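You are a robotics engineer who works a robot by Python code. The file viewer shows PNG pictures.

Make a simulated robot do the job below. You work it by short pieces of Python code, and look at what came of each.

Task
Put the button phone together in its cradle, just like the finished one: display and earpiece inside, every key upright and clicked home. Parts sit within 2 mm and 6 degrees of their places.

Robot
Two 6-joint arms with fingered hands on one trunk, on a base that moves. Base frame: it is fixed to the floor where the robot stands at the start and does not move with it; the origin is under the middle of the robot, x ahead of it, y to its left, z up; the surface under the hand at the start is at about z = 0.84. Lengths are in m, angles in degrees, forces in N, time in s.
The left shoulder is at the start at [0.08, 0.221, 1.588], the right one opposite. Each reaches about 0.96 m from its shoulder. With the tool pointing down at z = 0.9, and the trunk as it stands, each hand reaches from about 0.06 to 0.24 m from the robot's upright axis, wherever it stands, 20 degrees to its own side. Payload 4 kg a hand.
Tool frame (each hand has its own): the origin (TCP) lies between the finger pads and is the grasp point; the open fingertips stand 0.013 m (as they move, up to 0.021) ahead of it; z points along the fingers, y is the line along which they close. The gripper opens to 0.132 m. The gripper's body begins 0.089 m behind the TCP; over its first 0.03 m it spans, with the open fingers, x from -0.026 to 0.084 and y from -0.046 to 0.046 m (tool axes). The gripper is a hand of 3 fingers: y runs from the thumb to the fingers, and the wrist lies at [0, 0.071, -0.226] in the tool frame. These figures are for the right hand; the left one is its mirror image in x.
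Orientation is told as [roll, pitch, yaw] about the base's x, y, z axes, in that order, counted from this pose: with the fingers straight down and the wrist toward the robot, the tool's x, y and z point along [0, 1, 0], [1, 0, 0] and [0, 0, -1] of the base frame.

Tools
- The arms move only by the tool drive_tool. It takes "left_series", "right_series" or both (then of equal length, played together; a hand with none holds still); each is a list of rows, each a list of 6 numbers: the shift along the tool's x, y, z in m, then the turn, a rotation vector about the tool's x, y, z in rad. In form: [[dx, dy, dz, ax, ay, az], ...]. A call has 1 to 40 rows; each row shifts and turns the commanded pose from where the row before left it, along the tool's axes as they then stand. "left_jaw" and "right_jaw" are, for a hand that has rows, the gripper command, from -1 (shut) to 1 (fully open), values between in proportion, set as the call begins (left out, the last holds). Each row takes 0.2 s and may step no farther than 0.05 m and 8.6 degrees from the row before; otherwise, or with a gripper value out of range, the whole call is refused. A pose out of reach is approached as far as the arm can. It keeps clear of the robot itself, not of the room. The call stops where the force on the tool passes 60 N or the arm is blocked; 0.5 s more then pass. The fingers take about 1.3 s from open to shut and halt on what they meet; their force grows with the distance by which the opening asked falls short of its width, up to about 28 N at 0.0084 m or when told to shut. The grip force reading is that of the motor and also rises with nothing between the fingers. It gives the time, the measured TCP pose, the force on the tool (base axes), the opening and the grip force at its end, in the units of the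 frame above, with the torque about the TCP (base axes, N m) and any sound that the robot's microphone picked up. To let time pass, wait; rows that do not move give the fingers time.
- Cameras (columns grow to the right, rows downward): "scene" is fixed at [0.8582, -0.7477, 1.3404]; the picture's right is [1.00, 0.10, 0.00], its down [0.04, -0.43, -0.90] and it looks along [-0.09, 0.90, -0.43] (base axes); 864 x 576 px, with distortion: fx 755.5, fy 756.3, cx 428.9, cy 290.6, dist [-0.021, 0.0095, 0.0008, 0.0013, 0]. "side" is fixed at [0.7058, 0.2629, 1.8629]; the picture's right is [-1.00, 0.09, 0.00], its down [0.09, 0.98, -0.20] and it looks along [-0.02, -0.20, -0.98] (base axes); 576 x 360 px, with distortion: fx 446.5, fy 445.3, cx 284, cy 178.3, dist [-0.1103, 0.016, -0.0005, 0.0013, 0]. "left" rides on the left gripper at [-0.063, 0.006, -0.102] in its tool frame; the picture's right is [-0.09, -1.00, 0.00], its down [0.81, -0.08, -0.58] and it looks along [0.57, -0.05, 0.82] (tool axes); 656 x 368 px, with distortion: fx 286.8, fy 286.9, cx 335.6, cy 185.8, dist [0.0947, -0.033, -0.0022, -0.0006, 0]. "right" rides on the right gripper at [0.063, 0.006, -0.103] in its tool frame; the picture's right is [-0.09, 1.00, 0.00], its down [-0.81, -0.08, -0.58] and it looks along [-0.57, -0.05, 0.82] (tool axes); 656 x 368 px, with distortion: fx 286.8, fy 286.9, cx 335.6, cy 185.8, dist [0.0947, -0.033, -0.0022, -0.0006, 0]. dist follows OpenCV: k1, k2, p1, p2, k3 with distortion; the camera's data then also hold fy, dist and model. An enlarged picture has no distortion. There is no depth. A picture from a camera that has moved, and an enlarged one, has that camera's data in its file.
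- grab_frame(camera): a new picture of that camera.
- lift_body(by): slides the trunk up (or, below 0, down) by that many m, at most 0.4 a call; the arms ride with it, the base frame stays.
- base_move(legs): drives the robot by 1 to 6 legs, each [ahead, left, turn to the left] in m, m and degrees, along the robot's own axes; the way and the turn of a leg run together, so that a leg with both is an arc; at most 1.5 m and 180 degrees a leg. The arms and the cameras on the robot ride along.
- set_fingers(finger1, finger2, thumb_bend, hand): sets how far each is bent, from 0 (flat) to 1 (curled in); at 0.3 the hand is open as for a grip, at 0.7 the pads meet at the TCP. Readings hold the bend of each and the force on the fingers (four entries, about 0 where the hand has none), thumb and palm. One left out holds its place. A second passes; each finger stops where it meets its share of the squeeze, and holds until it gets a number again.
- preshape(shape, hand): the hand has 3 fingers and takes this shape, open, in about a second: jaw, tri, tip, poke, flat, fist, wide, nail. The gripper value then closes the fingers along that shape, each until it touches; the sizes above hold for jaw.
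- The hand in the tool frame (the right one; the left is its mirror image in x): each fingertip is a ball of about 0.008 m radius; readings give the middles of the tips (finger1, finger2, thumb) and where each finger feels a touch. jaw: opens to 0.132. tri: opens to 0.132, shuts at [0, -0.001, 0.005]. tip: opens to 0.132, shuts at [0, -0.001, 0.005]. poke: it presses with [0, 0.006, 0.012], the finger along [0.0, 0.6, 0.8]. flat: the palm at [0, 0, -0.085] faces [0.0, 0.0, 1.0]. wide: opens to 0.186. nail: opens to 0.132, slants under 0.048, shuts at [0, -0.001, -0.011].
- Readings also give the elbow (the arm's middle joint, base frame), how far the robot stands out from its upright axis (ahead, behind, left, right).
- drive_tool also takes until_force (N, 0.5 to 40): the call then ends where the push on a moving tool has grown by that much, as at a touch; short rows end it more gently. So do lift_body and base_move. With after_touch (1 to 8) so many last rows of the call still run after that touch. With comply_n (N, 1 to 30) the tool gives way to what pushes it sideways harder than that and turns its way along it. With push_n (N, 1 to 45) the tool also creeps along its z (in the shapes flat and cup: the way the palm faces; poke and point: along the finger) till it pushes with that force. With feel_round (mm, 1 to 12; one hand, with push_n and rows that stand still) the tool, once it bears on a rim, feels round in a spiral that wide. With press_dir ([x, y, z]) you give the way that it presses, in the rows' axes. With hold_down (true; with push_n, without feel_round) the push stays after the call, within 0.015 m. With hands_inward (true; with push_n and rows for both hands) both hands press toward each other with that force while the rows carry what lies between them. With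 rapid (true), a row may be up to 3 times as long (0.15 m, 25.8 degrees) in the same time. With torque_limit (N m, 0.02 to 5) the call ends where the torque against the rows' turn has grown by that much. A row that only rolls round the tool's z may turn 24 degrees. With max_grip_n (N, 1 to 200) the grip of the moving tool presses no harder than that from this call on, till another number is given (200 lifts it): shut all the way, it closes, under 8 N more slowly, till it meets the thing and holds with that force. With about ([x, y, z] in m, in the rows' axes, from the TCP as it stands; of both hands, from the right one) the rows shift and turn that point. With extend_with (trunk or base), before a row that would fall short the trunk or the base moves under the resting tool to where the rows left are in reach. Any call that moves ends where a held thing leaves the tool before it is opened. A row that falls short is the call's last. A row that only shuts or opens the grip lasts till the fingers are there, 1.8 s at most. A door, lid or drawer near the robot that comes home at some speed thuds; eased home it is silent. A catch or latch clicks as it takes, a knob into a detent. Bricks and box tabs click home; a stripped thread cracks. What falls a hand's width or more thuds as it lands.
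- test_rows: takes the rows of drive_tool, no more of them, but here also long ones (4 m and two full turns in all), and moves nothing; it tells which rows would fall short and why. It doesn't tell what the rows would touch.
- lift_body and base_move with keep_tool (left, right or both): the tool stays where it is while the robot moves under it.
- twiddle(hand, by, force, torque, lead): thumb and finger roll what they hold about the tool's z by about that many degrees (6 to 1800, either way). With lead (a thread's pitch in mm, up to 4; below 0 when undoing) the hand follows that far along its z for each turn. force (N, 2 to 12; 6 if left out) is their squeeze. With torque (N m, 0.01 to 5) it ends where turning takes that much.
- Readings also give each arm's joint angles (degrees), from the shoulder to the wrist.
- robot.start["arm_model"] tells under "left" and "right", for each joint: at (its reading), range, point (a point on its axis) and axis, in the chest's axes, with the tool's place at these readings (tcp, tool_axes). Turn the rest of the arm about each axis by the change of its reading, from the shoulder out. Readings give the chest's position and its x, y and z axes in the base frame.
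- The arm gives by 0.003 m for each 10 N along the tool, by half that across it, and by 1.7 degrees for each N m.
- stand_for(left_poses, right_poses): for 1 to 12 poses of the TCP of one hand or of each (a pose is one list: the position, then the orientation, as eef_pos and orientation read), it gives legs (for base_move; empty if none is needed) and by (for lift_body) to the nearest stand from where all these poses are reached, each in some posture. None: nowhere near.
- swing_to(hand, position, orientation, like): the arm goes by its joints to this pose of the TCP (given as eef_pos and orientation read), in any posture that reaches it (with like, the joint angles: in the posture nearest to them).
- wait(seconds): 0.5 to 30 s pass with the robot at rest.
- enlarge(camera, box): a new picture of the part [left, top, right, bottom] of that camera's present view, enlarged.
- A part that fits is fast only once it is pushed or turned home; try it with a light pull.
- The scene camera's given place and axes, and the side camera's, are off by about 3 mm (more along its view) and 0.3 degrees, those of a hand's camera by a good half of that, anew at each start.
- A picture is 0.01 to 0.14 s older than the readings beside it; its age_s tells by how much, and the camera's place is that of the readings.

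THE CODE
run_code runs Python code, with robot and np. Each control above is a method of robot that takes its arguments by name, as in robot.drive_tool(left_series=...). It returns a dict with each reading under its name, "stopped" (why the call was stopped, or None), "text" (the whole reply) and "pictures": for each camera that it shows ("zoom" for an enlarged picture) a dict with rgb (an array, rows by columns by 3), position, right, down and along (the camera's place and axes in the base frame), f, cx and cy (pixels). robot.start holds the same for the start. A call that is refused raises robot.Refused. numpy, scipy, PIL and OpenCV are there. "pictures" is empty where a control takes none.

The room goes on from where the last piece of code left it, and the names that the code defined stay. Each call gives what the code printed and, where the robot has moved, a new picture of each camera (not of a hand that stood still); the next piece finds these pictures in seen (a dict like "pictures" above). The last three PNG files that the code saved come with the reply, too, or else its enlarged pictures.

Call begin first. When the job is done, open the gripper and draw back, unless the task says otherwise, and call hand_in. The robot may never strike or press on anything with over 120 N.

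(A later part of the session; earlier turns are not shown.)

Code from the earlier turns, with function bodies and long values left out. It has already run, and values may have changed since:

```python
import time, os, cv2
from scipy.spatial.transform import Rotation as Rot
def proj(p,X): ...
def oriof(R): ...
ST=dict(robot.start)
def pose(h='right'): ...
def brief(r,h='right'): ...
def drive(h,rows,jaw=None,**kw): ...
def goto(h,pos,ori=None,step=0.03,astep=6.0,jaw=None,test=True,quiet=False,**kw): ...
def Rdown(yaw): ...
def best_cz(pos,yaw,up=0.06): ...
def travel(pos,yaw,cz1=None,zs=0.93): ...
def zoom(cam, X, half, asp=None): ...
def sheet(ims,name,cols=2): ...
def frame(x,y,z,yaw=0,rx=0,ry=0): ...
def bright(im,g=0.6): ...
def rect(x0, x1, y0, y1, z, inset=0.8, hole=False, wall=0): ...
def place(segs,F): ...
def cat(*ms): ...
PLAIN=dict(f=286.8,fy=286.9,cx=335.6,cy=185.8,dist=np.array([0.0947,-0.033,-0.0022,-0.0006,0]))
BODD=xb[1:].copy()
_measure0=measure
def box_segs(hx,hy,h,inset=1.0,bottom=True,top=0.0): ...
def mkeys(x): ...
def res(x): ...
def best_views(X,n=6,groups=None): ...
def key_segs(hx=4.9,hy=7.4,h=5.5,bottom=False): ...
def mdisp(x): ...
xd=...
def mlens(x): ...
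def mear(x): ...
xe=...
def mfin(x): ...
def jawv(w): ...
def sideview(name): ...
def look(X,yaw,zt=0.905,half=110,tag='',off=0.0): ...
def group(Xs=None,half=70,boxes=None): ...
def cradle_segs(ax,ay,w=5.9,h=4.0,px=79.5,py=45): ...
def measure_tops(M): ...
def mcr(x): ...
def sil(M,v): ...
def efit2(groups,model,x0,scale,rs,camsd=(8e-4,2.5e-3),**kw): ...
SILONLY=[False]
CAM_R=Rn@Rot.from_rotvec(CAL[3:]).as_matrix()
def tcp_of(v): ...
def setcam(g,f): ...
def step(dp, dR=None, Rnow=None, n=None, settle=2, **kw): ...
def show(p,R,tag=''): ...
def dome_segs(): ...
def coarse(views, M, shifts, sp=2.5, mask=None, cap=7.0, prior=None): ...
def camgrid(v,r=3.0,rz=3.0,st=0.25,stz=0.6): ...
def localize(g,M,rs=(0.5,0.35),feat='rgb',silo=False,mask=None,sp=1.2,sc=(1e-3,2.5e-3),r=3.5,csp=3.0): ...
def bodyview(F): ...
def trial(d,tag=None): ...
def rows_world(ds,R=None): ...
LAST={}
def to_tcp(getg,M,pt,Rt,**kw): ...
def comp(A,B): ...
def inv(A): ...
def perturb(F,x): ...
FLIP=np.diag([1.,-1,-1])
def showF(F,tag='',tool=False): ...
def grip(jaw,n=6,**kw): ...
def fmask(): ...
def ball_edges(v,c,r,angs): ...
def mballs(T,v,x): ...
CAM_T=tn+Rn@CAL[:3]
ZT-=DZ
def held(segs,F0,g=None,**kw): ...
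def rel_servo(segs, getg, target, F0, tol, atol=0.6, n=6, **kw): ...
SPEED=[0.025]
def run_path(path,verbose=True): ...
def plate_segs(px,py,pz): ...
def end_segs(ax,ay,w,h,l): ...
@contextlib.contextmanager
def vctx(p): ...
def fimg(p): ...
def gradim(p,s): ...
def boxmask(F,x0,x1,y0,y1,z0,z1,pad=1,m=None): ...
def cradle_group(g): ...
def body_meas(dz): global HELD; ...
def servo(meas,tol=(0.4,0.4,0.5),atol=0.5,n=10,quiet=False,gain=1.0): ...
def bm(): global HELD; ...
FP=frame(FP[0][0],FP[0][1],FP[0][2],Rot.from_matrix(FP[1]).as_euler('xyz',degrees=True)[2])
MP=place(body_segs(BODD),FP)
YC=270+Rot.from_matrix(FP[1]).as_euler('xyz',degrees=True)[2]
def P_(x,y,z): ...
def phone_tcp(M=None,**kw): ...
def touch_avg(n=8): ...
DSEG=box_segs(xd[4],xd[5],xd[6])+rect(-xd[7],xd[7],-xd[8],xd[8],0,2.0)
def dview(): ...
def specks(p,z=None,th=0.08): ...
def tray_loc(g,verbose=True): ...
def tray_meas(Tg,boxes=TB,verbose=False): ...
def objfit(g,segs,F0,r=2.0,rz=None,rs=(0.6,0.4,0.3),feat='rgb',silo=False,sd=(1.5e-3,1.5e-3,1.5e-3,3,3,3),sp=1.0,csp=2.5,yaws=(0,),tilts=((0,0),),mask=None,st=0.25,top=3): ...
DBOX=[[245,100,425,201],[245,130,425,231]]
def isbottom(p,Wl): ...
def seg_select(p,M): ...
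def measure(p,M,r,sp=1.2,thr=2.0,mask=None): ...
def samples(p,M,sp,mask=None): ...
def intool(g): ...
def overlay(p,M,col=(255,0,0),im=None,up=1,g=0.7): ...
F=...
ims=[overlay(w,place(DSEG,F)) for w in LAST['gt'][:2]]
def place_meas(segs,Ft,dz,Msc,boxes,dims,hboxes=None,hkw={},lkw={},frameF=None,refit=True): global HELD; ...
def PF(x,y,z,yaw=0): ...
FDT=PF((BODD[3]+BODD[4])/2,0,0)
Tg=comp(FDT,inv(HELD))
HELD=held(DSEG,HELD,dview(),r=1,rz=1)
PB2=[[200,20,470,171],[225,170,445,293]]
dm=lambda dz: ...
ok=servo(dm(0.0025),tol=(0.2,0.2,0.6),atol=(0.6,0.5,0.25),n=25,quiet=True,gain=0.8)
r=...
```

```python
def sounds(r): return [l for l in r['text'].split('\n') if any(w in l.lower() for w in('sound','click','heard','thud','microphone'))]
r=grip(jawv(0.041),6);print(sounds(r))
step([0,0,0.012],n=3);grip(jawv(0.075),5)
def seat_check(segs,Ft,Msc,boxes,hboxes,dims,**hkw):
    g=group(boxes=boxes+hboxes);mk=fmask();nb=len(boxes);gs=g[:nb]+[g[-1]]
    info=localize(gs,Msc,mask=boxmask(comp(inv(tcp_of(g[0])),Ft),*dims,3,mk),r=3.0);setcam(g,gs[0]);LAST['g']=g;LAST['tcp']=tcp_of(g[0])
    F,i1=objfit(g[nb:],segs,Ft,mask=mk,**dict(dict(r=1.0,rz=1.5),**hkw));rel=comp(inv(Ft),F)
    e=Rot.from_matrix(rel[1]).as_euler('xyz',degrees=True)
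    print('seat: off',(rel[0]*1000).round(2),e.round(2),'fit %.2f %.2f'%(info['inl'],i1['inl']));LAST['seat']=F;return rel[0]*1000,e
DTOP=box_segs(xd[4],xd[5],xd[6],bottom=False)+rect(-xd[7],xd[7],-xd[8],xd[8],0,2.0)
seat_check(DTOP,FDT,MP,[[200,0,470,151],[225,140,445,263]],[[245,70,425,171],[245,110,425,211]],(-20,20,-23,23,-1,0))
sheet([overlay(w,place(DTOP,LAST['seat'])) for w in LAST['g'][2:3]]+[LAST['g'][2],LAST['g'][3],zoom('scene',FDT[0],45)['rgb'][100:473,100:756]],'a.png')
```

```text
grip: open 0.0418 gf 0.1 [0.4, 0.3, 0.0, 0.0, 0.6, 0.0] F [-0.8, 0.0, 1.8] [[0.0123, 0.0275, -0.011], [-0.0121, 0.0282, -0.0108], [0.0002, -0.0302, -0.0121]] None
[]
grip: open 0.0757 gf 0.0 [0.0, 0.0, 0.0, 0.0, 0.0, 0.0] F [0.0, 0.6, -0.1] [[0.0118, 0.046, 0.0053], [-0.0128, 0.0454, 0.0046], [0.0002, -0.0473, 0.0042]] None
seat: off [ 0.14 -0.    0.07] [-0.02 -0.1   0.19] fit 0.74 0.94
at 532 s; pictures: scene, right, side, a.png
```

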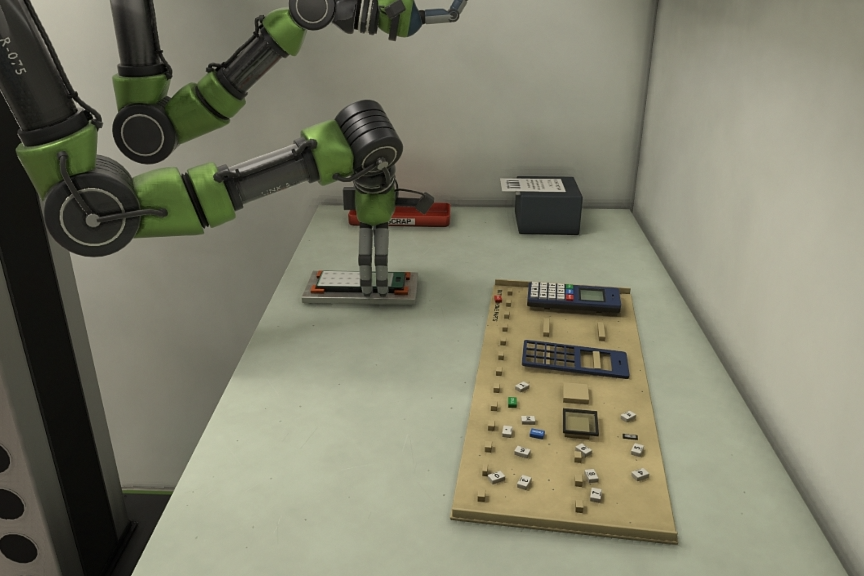

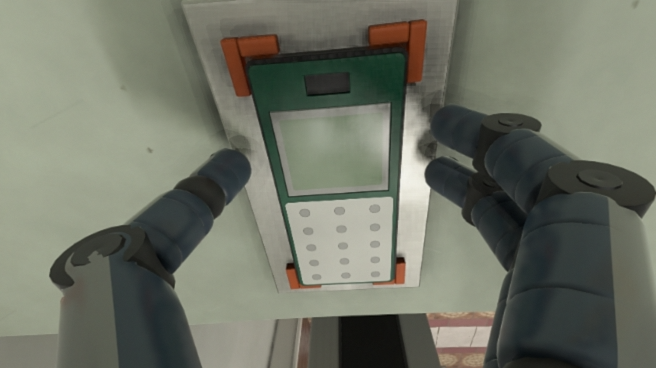

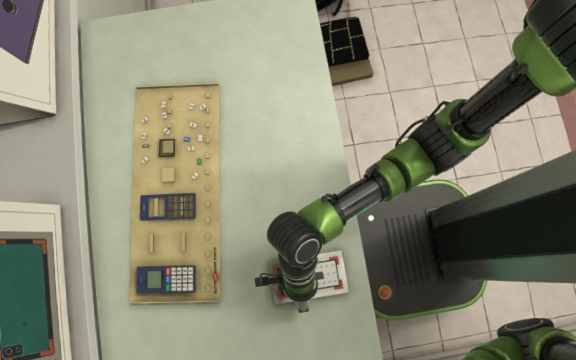

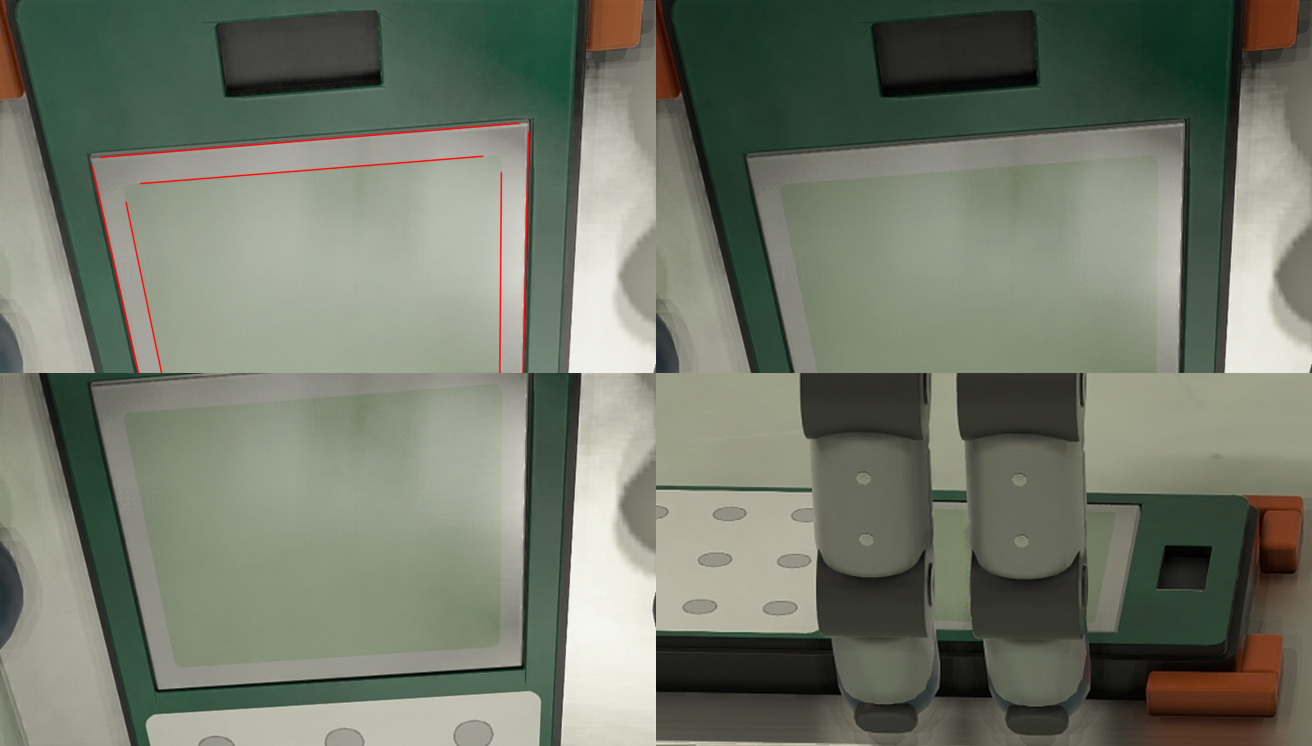

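```python
step([0,0,0.02],n=3);grip(jawv(0.024),7)
THUMB=lambda:np.array([0,ST['right_fingertips'][2][1]+0.001,-0.0014])
def press(Xw,force=6,yaw=None,tilt=-7,Msc=None,boxes=None,hover=0.004,tolx=0.6,th=None,extra_mask=None,hold=2):
    yaw=YC if yaw is None else yaw
    Rt=Rdown(yaw)@Rot.from_euler('x',tilt,degrees=True).as_matrix();th=THUMB() if th is None else th
    pt=np.array(Xw)+[0,0,hover]-Rt@th
    goto('right',pt+[0,0,0.003],Rt,quiet=True)
    if Msc is not None:
        mk=fmask();servo(to_tcp(lambda:group(boxes=boxes),Msc,pt,Rt,mask=mk),tol=(tolx,0.8,1.5),atol=1.0,quiet=True,n=6)
    r=step([0,0,-hover-0.005],n=9,settle=0,until_force=2.0);s=sounds(r);z0=r['right_eef_pos'][2]
    pd=(pose()[1].T@[0,0,-1.]).tolist()
    r=drive('right',[[0]*6]*hold*5,push_n=force,press_dir=pd);s+=sounds(r);LAST['r']=r
    print('press: F',r['right_force'],r['right_finger forces'],'sank %.1f'%((z0-r['right_eef_pos'][2])*1000),s,r['stopped']);return r
MPD=cat(MP,place(rect(-xd[7],xd[7],-xd[8],xd[8],0,2.0),FDT))
r=press(FDT[0],6);print(r['text'])
step([0,0,0.015],n=3);
```

```text
grip: open 0.0237 gf 0.1 [0.1, 0.0, 0.0, 0.0, 0.0, 0.0] F [-0.4, -0.1, 0.5] [[0.0121, 0.0207, -0.0106], [-0.0125, 0.0202, -0.01], [0.0004, -0.0218, -0.0121]] None
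press: F [-1.6, -0.8, 7.2] [0.0, 0.0, 0.0, 0.1, 7.0, 0.0] sank -0.6 ['heard: snap'] None
time: 540.9
left_eef_pos: [0.7811, 0.5164, 1.2847]
left_orientation: [180.0, -60.4, -172.7]
left_force: [0.5, 0.7, 0.5]
left_mean force: [0.02, 0.04, 0.03]
left_torque: [-0.03, 0.0, -0.02]
left_opening: 0.0331
left_finger_force: 0.1
left_shape: jaw
left_bend: [0.6, 0.6, 0.6]
left_finger forces: [0.0, 0.0, 0.1, 0.1, 0.1, 0.0]
left_fingertips: [[-0.0115, 0.0248, 0.0056], [0.0128, 0.023, 0.0046], [-0.0002, -0.0247, 0.0044]]
left_joint angles: [4.1, -7.6, 0.0, 138.2, 0.5, -50.8, -0.4]
left_elbow: [0.2707, 0.4497, 1.0437]
right_eef_pos: [0.6798, 0.2621, 0.8628]
right_orientation: [0.1, -6.7, -86.3]
right_force: [-1.6, -0.8, 7.2]
right_mean force: [-0.87, 0.34, 5.82]
right_torque: [0.12, 0.04, 0.06]
right_opening: 0.0238
right_finger_force: 0.1
right_shape: nail
right_bend: [0.68, 0.68, 0.48]
right_finger forces: [0.0, 0.0, 0.0, 0.1, 7.0, 0.0]
right_fingertips: [[0.0121, 0.0207, -0.0106], [-0.0125, 0.0202, -0.01], [0.0004, -0.0218, -0.0121]]
right_touch: [-, -, [-0.001, -0.019, -0.0005]]
right_joint angles: [-25.5, 7.3, 0.0, 96.1, 29.6, -87.9, 118.4]
right_elbow: [0.3812, 0.0521, 1.0541]
right joints allow a turn about the tool's z of: [50.0, -40.0]
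trunk travel left (down, up): [-0.671, 0.169]
robot x, y, heading: [0.211, 0.2269, 3.5]
stands out: [0.613, 0.29, 0.298, 0.316]
chest position: [0.2165, 0.2265, 1.4187]
chest axes: [[0.9981, 0.0622, -0.001], [-0.0622, 0.9981, -0.0004], [0.001, 0.0005, 1.0]]
at 542 s; pictures: scene, right, side
```

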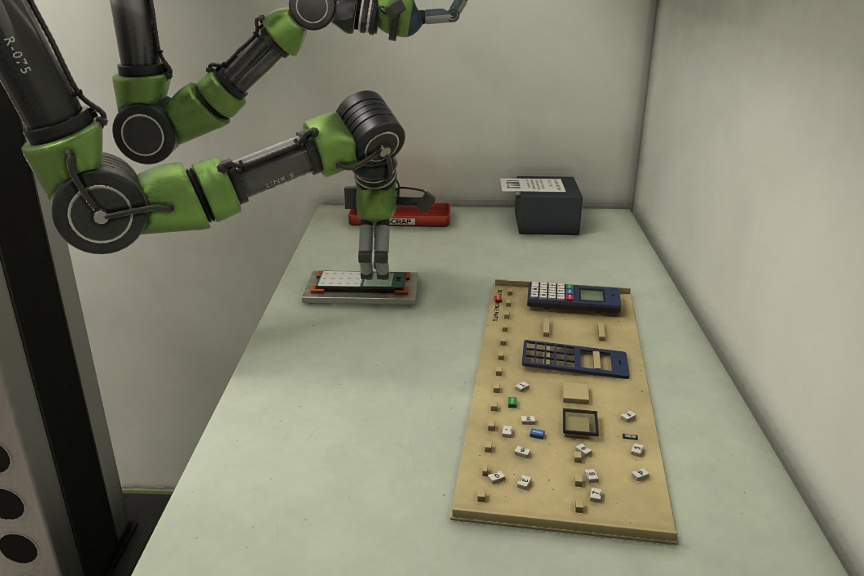

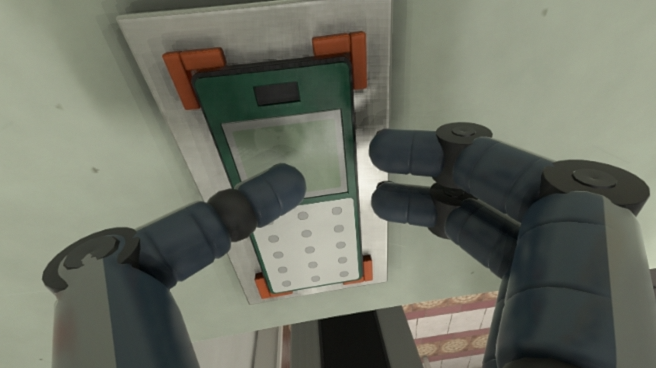

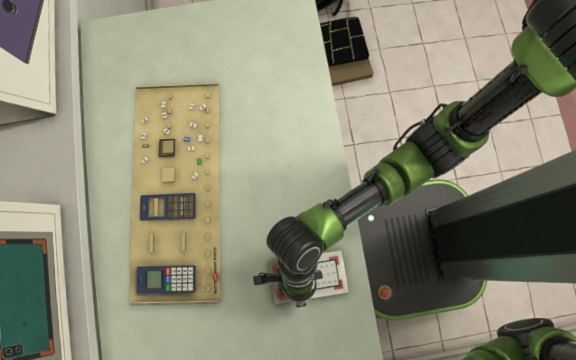

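```python
HEARD=[]
def upd(r):
    for k,v in r.items():
        if k not in('pictures',): ST[k]=v
    for l in r.get('text','').split('\n'):
        if l.startswith('heard'): print('   >>>',l,'t=',r.get('time'));HEARD.append((r.get('time'),l))
    return r
r=press(FDT[0],10)
step([0,0,0.02],n=3)
goto('right',P_(60,0,22),Rdown(YC));grip(jawv(0.044),5)
seat_check(DTOP,FDT,MP,[[200,0,470,151],[225,140,445,263]],[[245,50,425,151],[245,100,425,201]],(-20,20,-23,23,-1,0))
sheet([LAST['g'][2],LAST['g'][3]],'a.png')
```

```text
press: F [-2.4, -0.8, 13.1] [0.0, 0.0, 0.1, 0.1, 12.0, 0.0] sank 0.9 [] None
t=549.3 right [0.6818, 0.2814, 0.885] [-0.5, -0.1, -86.8] F [0.2, 0.0, 0.6] open 0.0245 gf 0.0 stop: None
grip: open 0.0439 gf 0.1 [0.0, 0.1, 0.0, 0.0, 0.0, 0.1] F [0.3, 0.7, 1.1] [[0.0118, 0.0293, -0.0107], [-0.0122, 0.0297, -0.0111], [-0.0002, -0.031, -0.0119]] None
seat: off [-0.07  0.11 -0.27] [-0.13  0.04  0.24] fit 0.74 0.98
at 551 s; pictures: scene, right, side, a.png
```

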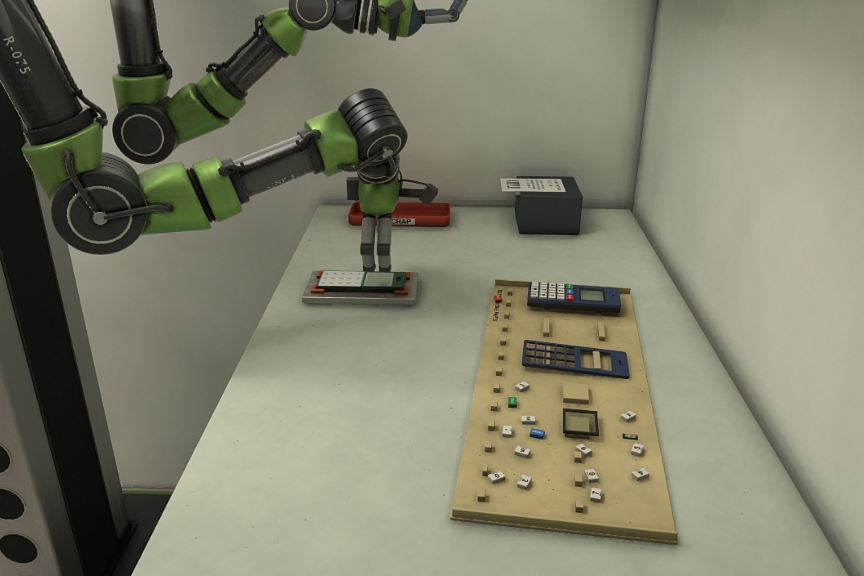

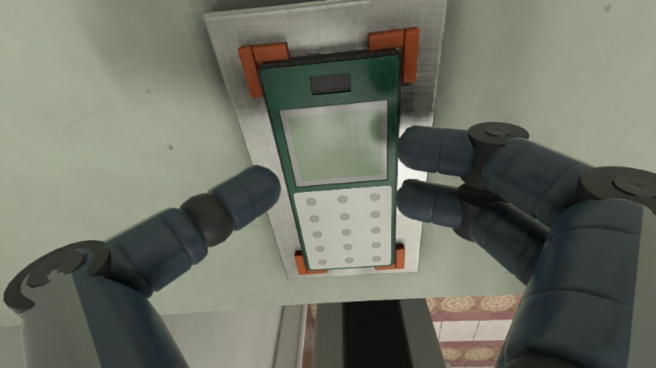

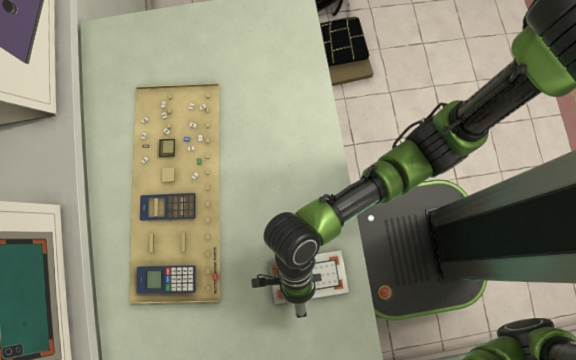

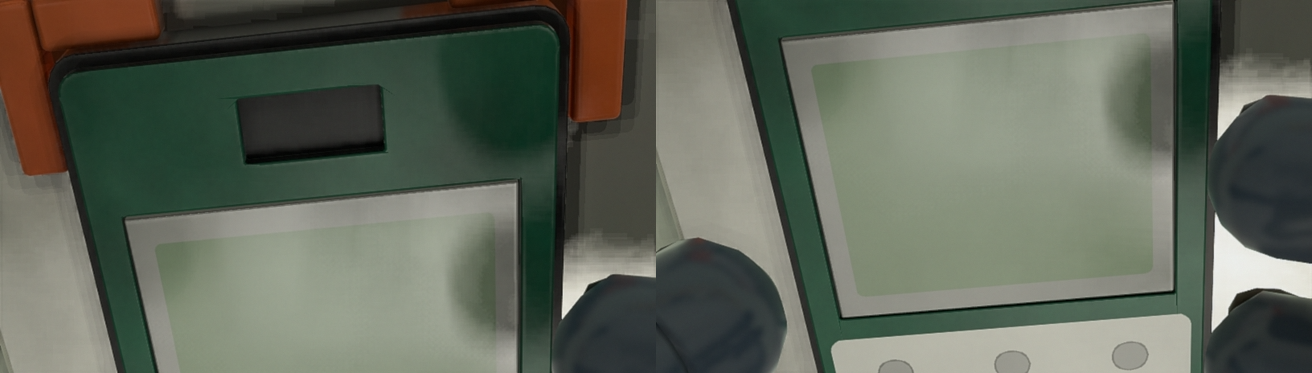

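```python
SPEED[0]=0.025
step([0,0,0.025],n=3);upd(robot.preshape(shape='jaw',hand='right'));grip(jawv(0.006),9,max_grip_n=3)
ESEG=box_segs(xe[4],xe[5],xe[6],0.7)+rect(-xe[7],xe[7],-xe[8],xe[8],0,1.0)
FE=frame(*xe[:4])
YE=163.5;Rt=Rdown(YE)
pt=FE[0]-Rt@np.array([0.0061,-0.0012,0]);pt[2]=ZT+0.0146
c,m=best_cz(pt,YE,0.04);print(pt,c,m)
travel(pt+[0,0,0.012],YE,c,zs=0.90)
TB2=[[130,0,350,123],[330,0,550,123],[255,90,415,180],[215,180,455,315]]
servo(tray_meas((pt+[0,0,0.004],Rt),TB2,True),tol=(0.5,0.5,0.8),atol=0.35)
ims=[overlay(w,place(ESEG,FE)) for w in LAST['g'][:-1]]
sheet(ims+[zoom('scene',FE[0],40)['rgb'][100:473,100:756]],'a.png')
```

```text
grip: open 0.0044 gf 0.1 [0.0, 0.0, 0.1, 0.0, 0.0, 0.0] F [0.4, 0.4, 1.6] [[0.0121, 0.0109, 0.0054], [-0.0125, 0.0102, 0.0067], [0.0, -0.0114, 0.0045]] None
[ 1.0084 -0.0532  0.8582] 1.3900000000000001 7.652039885438455
['trunk 1.58', '36 rows', 'trunk 1.39', '11 rows'] [1.0062, -0.0522, 0.8691] [0.0, -0.1, 163.3] [7.5, 44.2, 0.0, 43.0, -10.9, -48.3, -162.8] open 0.0043
  specks 3 rms 0.19 [ 0.4 -1.  -1.1 -0.3  0.8  0.6]
  [0] err tool mm [ 0.16 -3.14  6.2 ] deg [-0.09 -0.12  0.1 ] 
  specks 2 rms 0.01 [ 0.9  0.1 -0.2 -0.3  0.3  0.4]
few specks {'n': 2, 'rms': 0.012561782364782127, 'e': array([ 0.0009,  0.0001, -0.0002, -0.0003,  0.0003,  0.0004])}
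  [1] err tool mm [ 0.16 -0.31  0.26] deg [-0.09 -0.12  0.14] OK
at 576 s; pictures: scene, right, left, side, a.png
```

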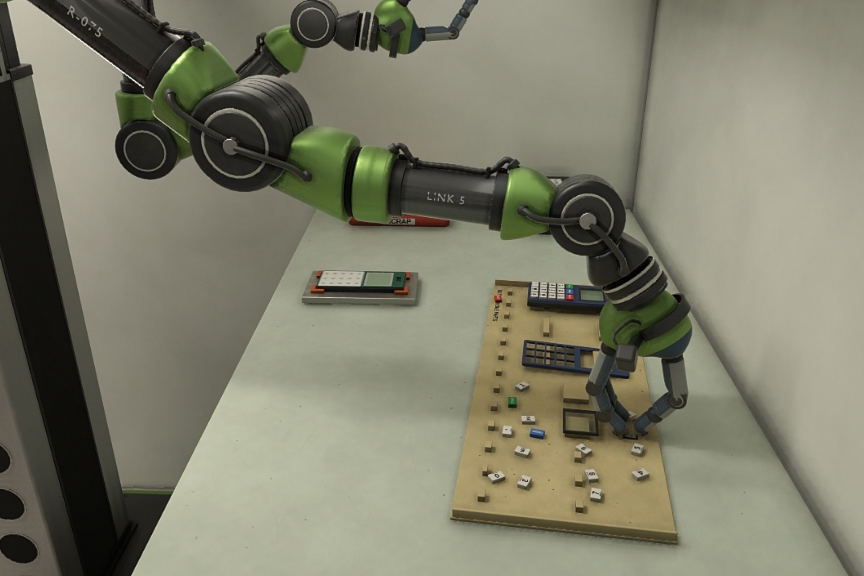

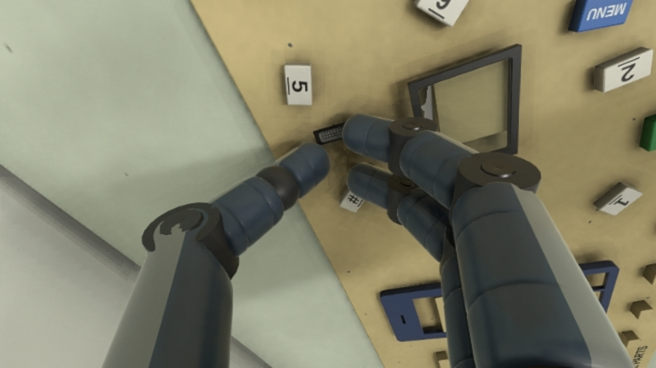

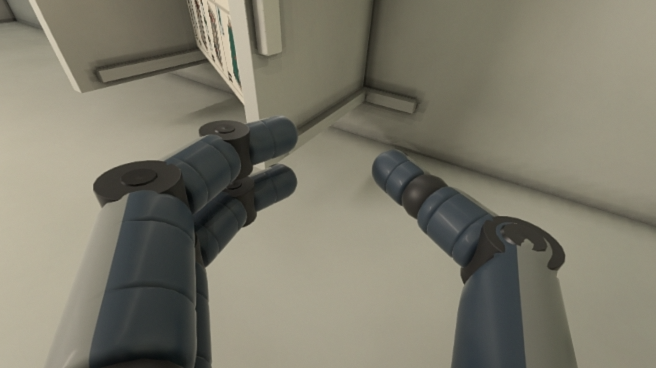

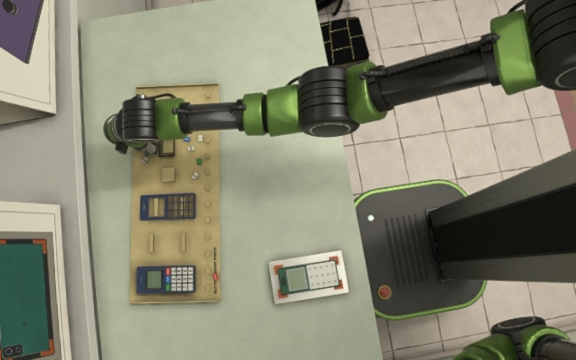

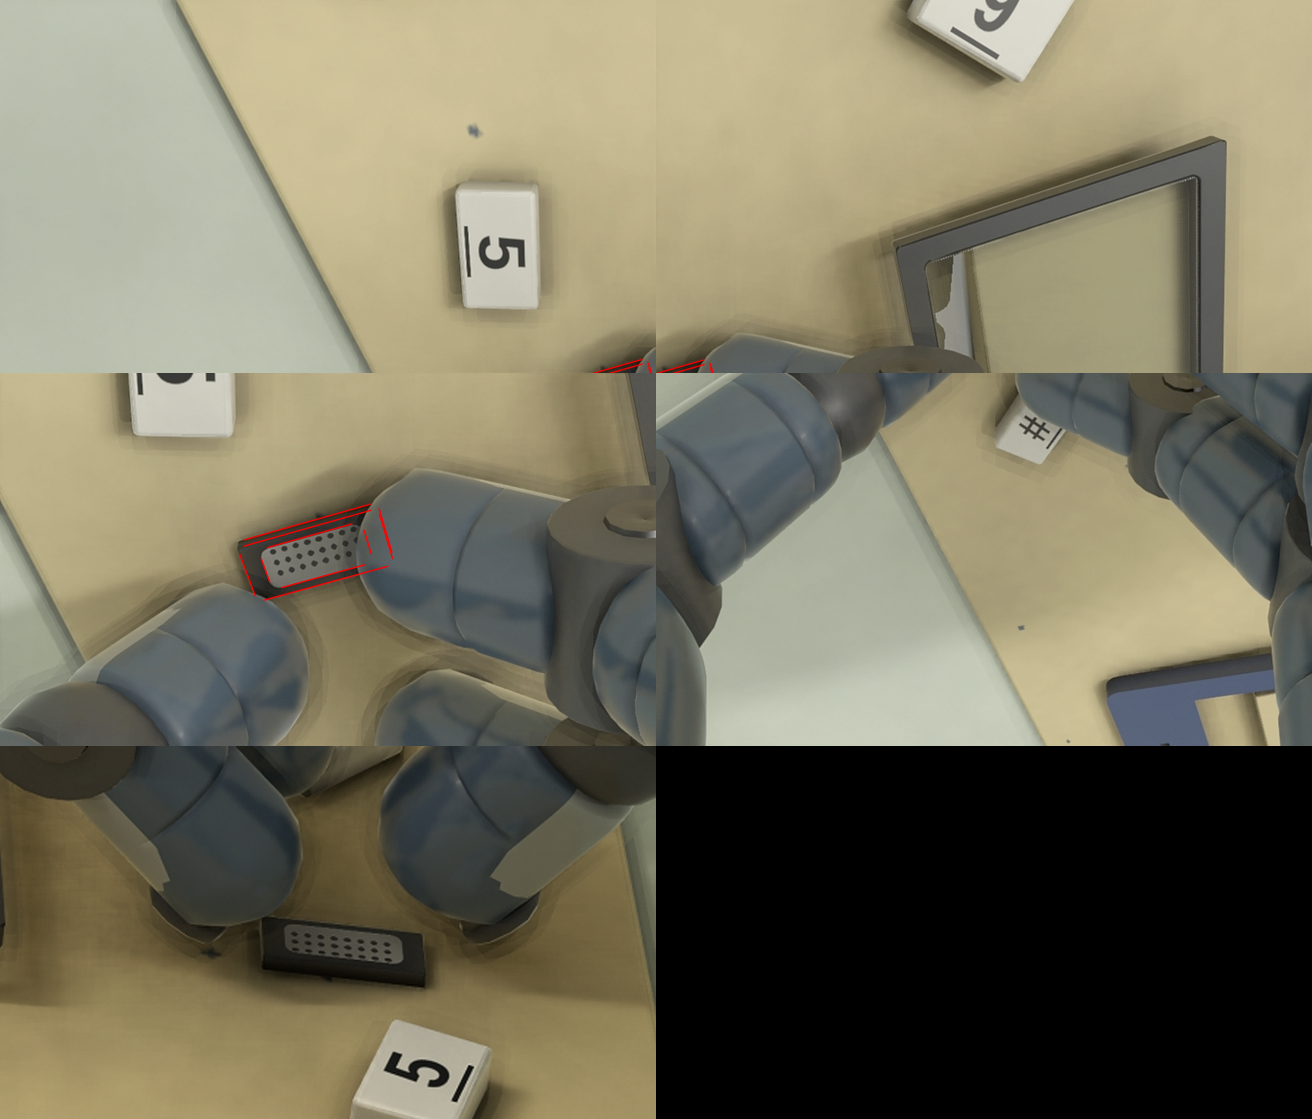

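```python
def sz(X,half=36): return zoom('scene',X,half)['rgb'][100:473,100:756]
EBOX=[[280,105,400,172]]
r=step([0,0,-0.0032],n=2);
r=step([0,0,-0.003],n=8,settle=0,until_force=1.2);r=upd(robot.wait(seconds=0.6));print(r['right_force'],r['right_finger forces'],r.get('right_touch'))
if sum(r['right_finger forces'])<0.8:
    r=drive('right',[[0]*6]*4,push_n=1);print(r['right_force'],r['right_finger forces'],r.get('right_touch'))
g=group(boxes=TB2);tray_loc(g);T=tcp_of(g[0]);Fe=comp(inv(T),FE);showF(Fe,'ear in tool',True)
ims=[overlay(g[2],place(ESEG,FE)),sz(FE[0])]
sheet(ims,'a.png')
```

```text
[0.5, 0.2, 1.1] [0.3, 0.1, 0.0, 0.1, 0.0, 0.0] None
[0.7, 0.2, 1.8] [1.0, 0.6, 0.0, 0.1, 0.0, 0.0] [[0.0125, 0.0086, 0.014], [-0.0108, 0.0097, 0.0141], None]
  specks 2 rms 0.03 [ 1.9  0.  -1.5 -0.7  1.1  0.4]
ear in tool [ 5.47 -0.38 12.95] [  -0.06    0.04 -168.56]
at 580 s; pictures: scene, right, side, a.png
```

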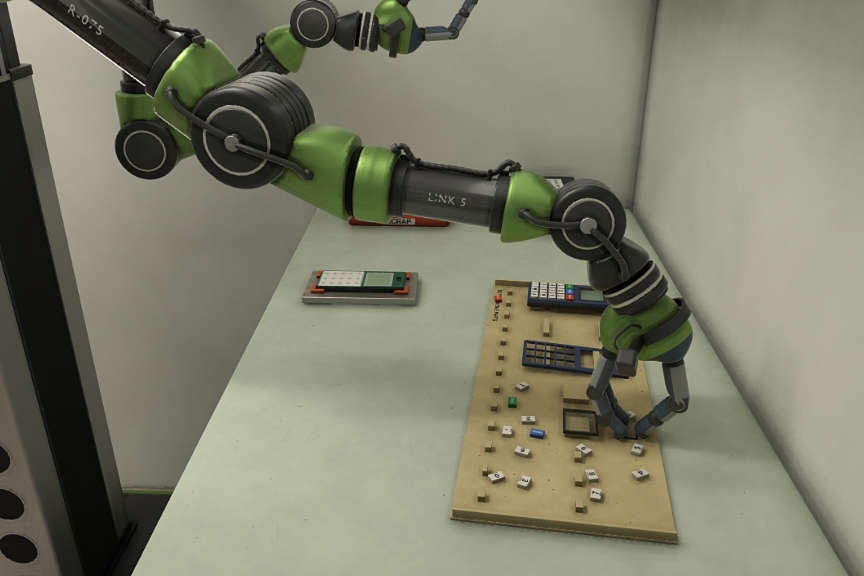

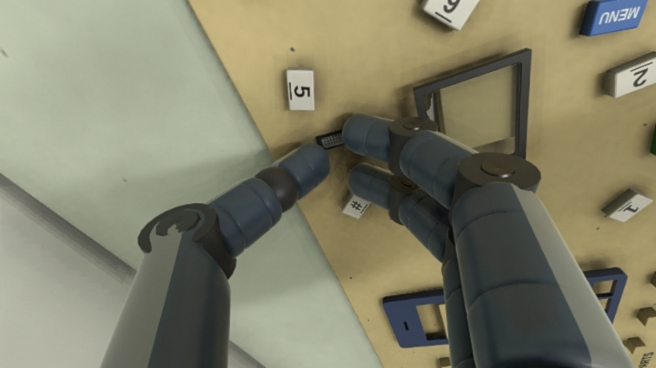

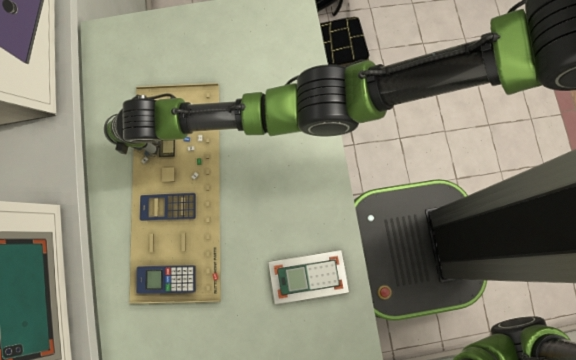

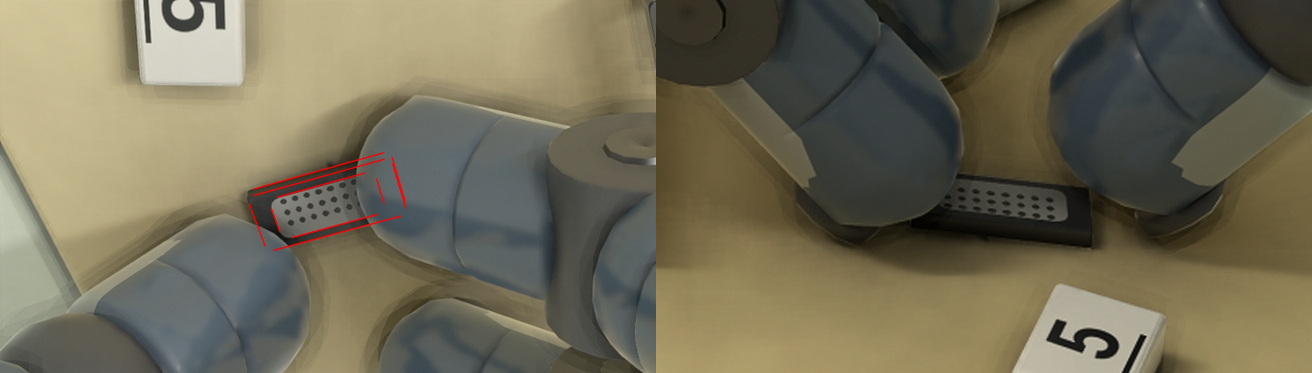

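```python
r=grip(-1,12,max_grip_n=3);print(r.get('right_touch'))
g=group(boxes=EBOX);ims=[g[0],sz(FE[0])]
r=step([0,0,0.004],n=4);brief(r);print(r['right_finger forces'],r.get('right_touch'))
g=group(boxes=EBOX);ims+=[g[0],sz(FE[0])]
sheet(ims,'a.png')
```

```text
grip: open 0.0008 gf 3.0 [3.2, 0.0, 0.0, 0.0, 1.4, 0.0] F [-0.4, -0.5, 1.6] [[0.0112, 0.0082, 0.0054], [-0.0118, 0.0051, 0.0034], [-0.0003, -0.0083, 0.0042]] None
[[0.0099, 0.0064, 0.014], None, [0.0052, -0.0083, 0.0143]]
t=583.8 right [1.0093, -0.0537, 0.8617] [-0.1, -0.1, 163.4] F [-0.3, -0.5, 0.1] open 0.0008 gf 3.0 stop: None
[1.5, 0.0, 0.0, 0.1, 1.8, 0.0] [[0.0079, 0.0066, 0.0144], None, [0.0053, -0.0093, 0.0137]]
at 584 s; pictures: scene, right, side, a.png
```

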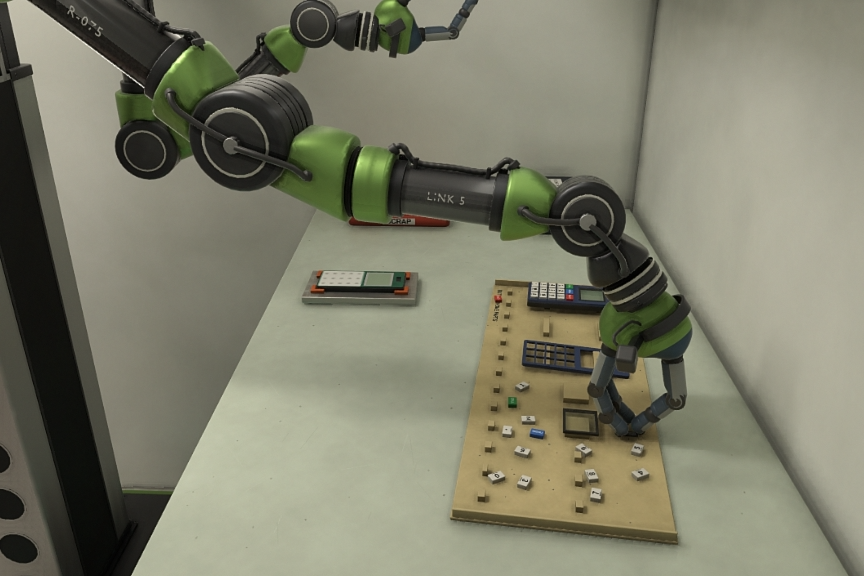

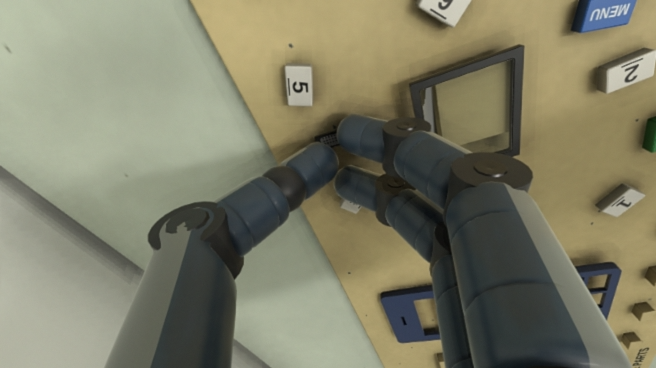

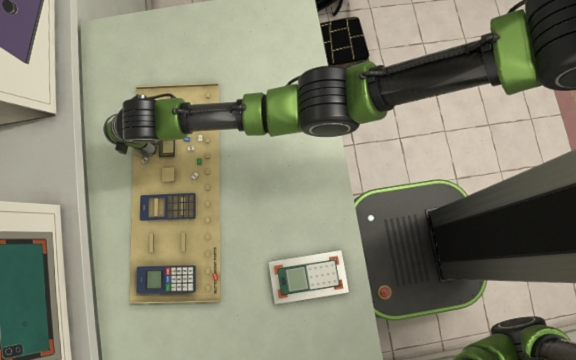

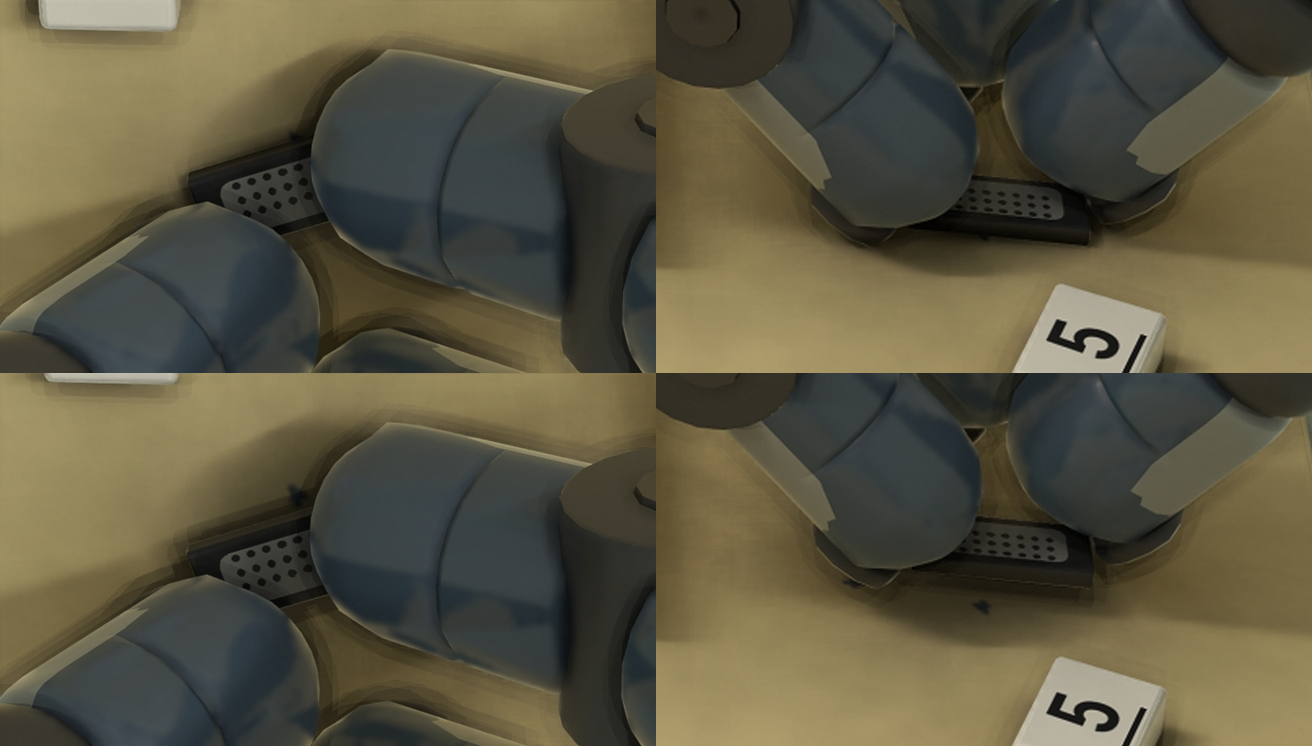

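```python
def fmask(r0=0.0086,up=1):
    m=np.zeros((368,656),np.uint8);q=dict(PLAIN,position=CAM_T,right=CAM_R[:,0],down=CAM_R[:,1],along=CAM_R[:,2])
    T=np.array(ST['right_fingertips']);nail=ST['right_shape']=='nail' and ST['right_opening']<0.05
    for k,t in enumerate(T):
        t=t.copy();t[0]=(0.012,-0.012,0)[k]
        if k<2: ch=[t,t+([0,0.024,-0.005] if nail else [0,0.017,-0.015]),np.array([t[0],0.5*t[1]+0.042,-0.048]),np.array([t[0],0.03,-0.095])]
        else: ch=[t,t+([0,-0.017,-0.015] if nail else [0,-0.012,-0.02]),np.array([0,0.5*t[1]-0.042,-0.046]),np.array([0,-0.03,-0.095])]
        for j,(a,b) in enumerate(zip(ch[:-1],ch[1:])):
            for s in np.linspace(0,1,8):
                X=a+(b-a)*s;c=proj(q,X)[0];dep=(X-CAM_T)@CAM_R[:,2]
                rr=(r0+(0.0006 if k==2 else 0)+0.0012*s) if j==0 else 0.012
                if np.abs(c).max()<2000: cv2.circle(m,(int(c[0]*16),int(c[1]*16)),int(16*287*rr/dep),1,-1,8,4)
    return m
EK=dict(sd=(1e-3,1e-3,0.1e-3,0.3,0.3,3),sp=0.35,csp=0.5,rs=(0.4,0.3,0.2))
step([0,0,0.008],n=2)
F0=(np.array([0.0058,-0.001,0.01295]),Fe[1])
HELD=held(ESEG,F0,group(boxes=EBOX),r=1.5,rz=0,yaws=(-6,-3,0,3),st=0.15,**EK)
im=overlay(LAST['gt'][0],place(ESEG,HELD));ims=[im]
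FET=PF((BODD[6]+BODD[7])/2,0,0,0)
Tg=comp(FET,inv(HELD));print(oriof(Tg[1]))
if abs(oriof(Tg[1])[2]-85)>40: FET=PF((BODD[6]+BODD[7])/2,0,0,180);Tg=comp(FET,inv(HELD))
show(*Tg);SPEED[0]=0.0125;yy=oriof(Tg[1])[2]%360;print(best_cz(Tg[0],yy,0.03))
travel(Tg[0]+[0,0,0.012],yy,best_cz(Tg[0],yy,0.03)[0],zs=0.895)
HELD=held(ESEG,HELD,group(boxes=EBOX),r=1.0,rz=0,yaws=(-3,0,3),st=0.15,**EK)
ims.append(overlay(LAST['gt'][0],place(ESEG,HELD)));sheet(ims,'a.png')
```

```text
held (0.69,72) [ 5.82 -0.84 12.94] [  -0.09    0.24 -167.35]
[-0.2119 -0.1383 80.8128]
 [713.15 283.48 873.31] [-0.21 -0.14 80.81]
(1.5600000000000003, 7.6959258740618885)
['18 rows', 'trunk 1.56', '24 rows'] [0.7125, 0.2824, 0.8863] [0.2, -0.1, 81.1] [-35.8, 30.5, 0.0, 41.3, -25.8, -102.4, -40.2] open 0.0007
held (0.84,61) [ 4.99 -0.6  12.91] [  -0.08    0.47 -168.44]
at 598 s; pictures: scene, right, left, side, a.png
```

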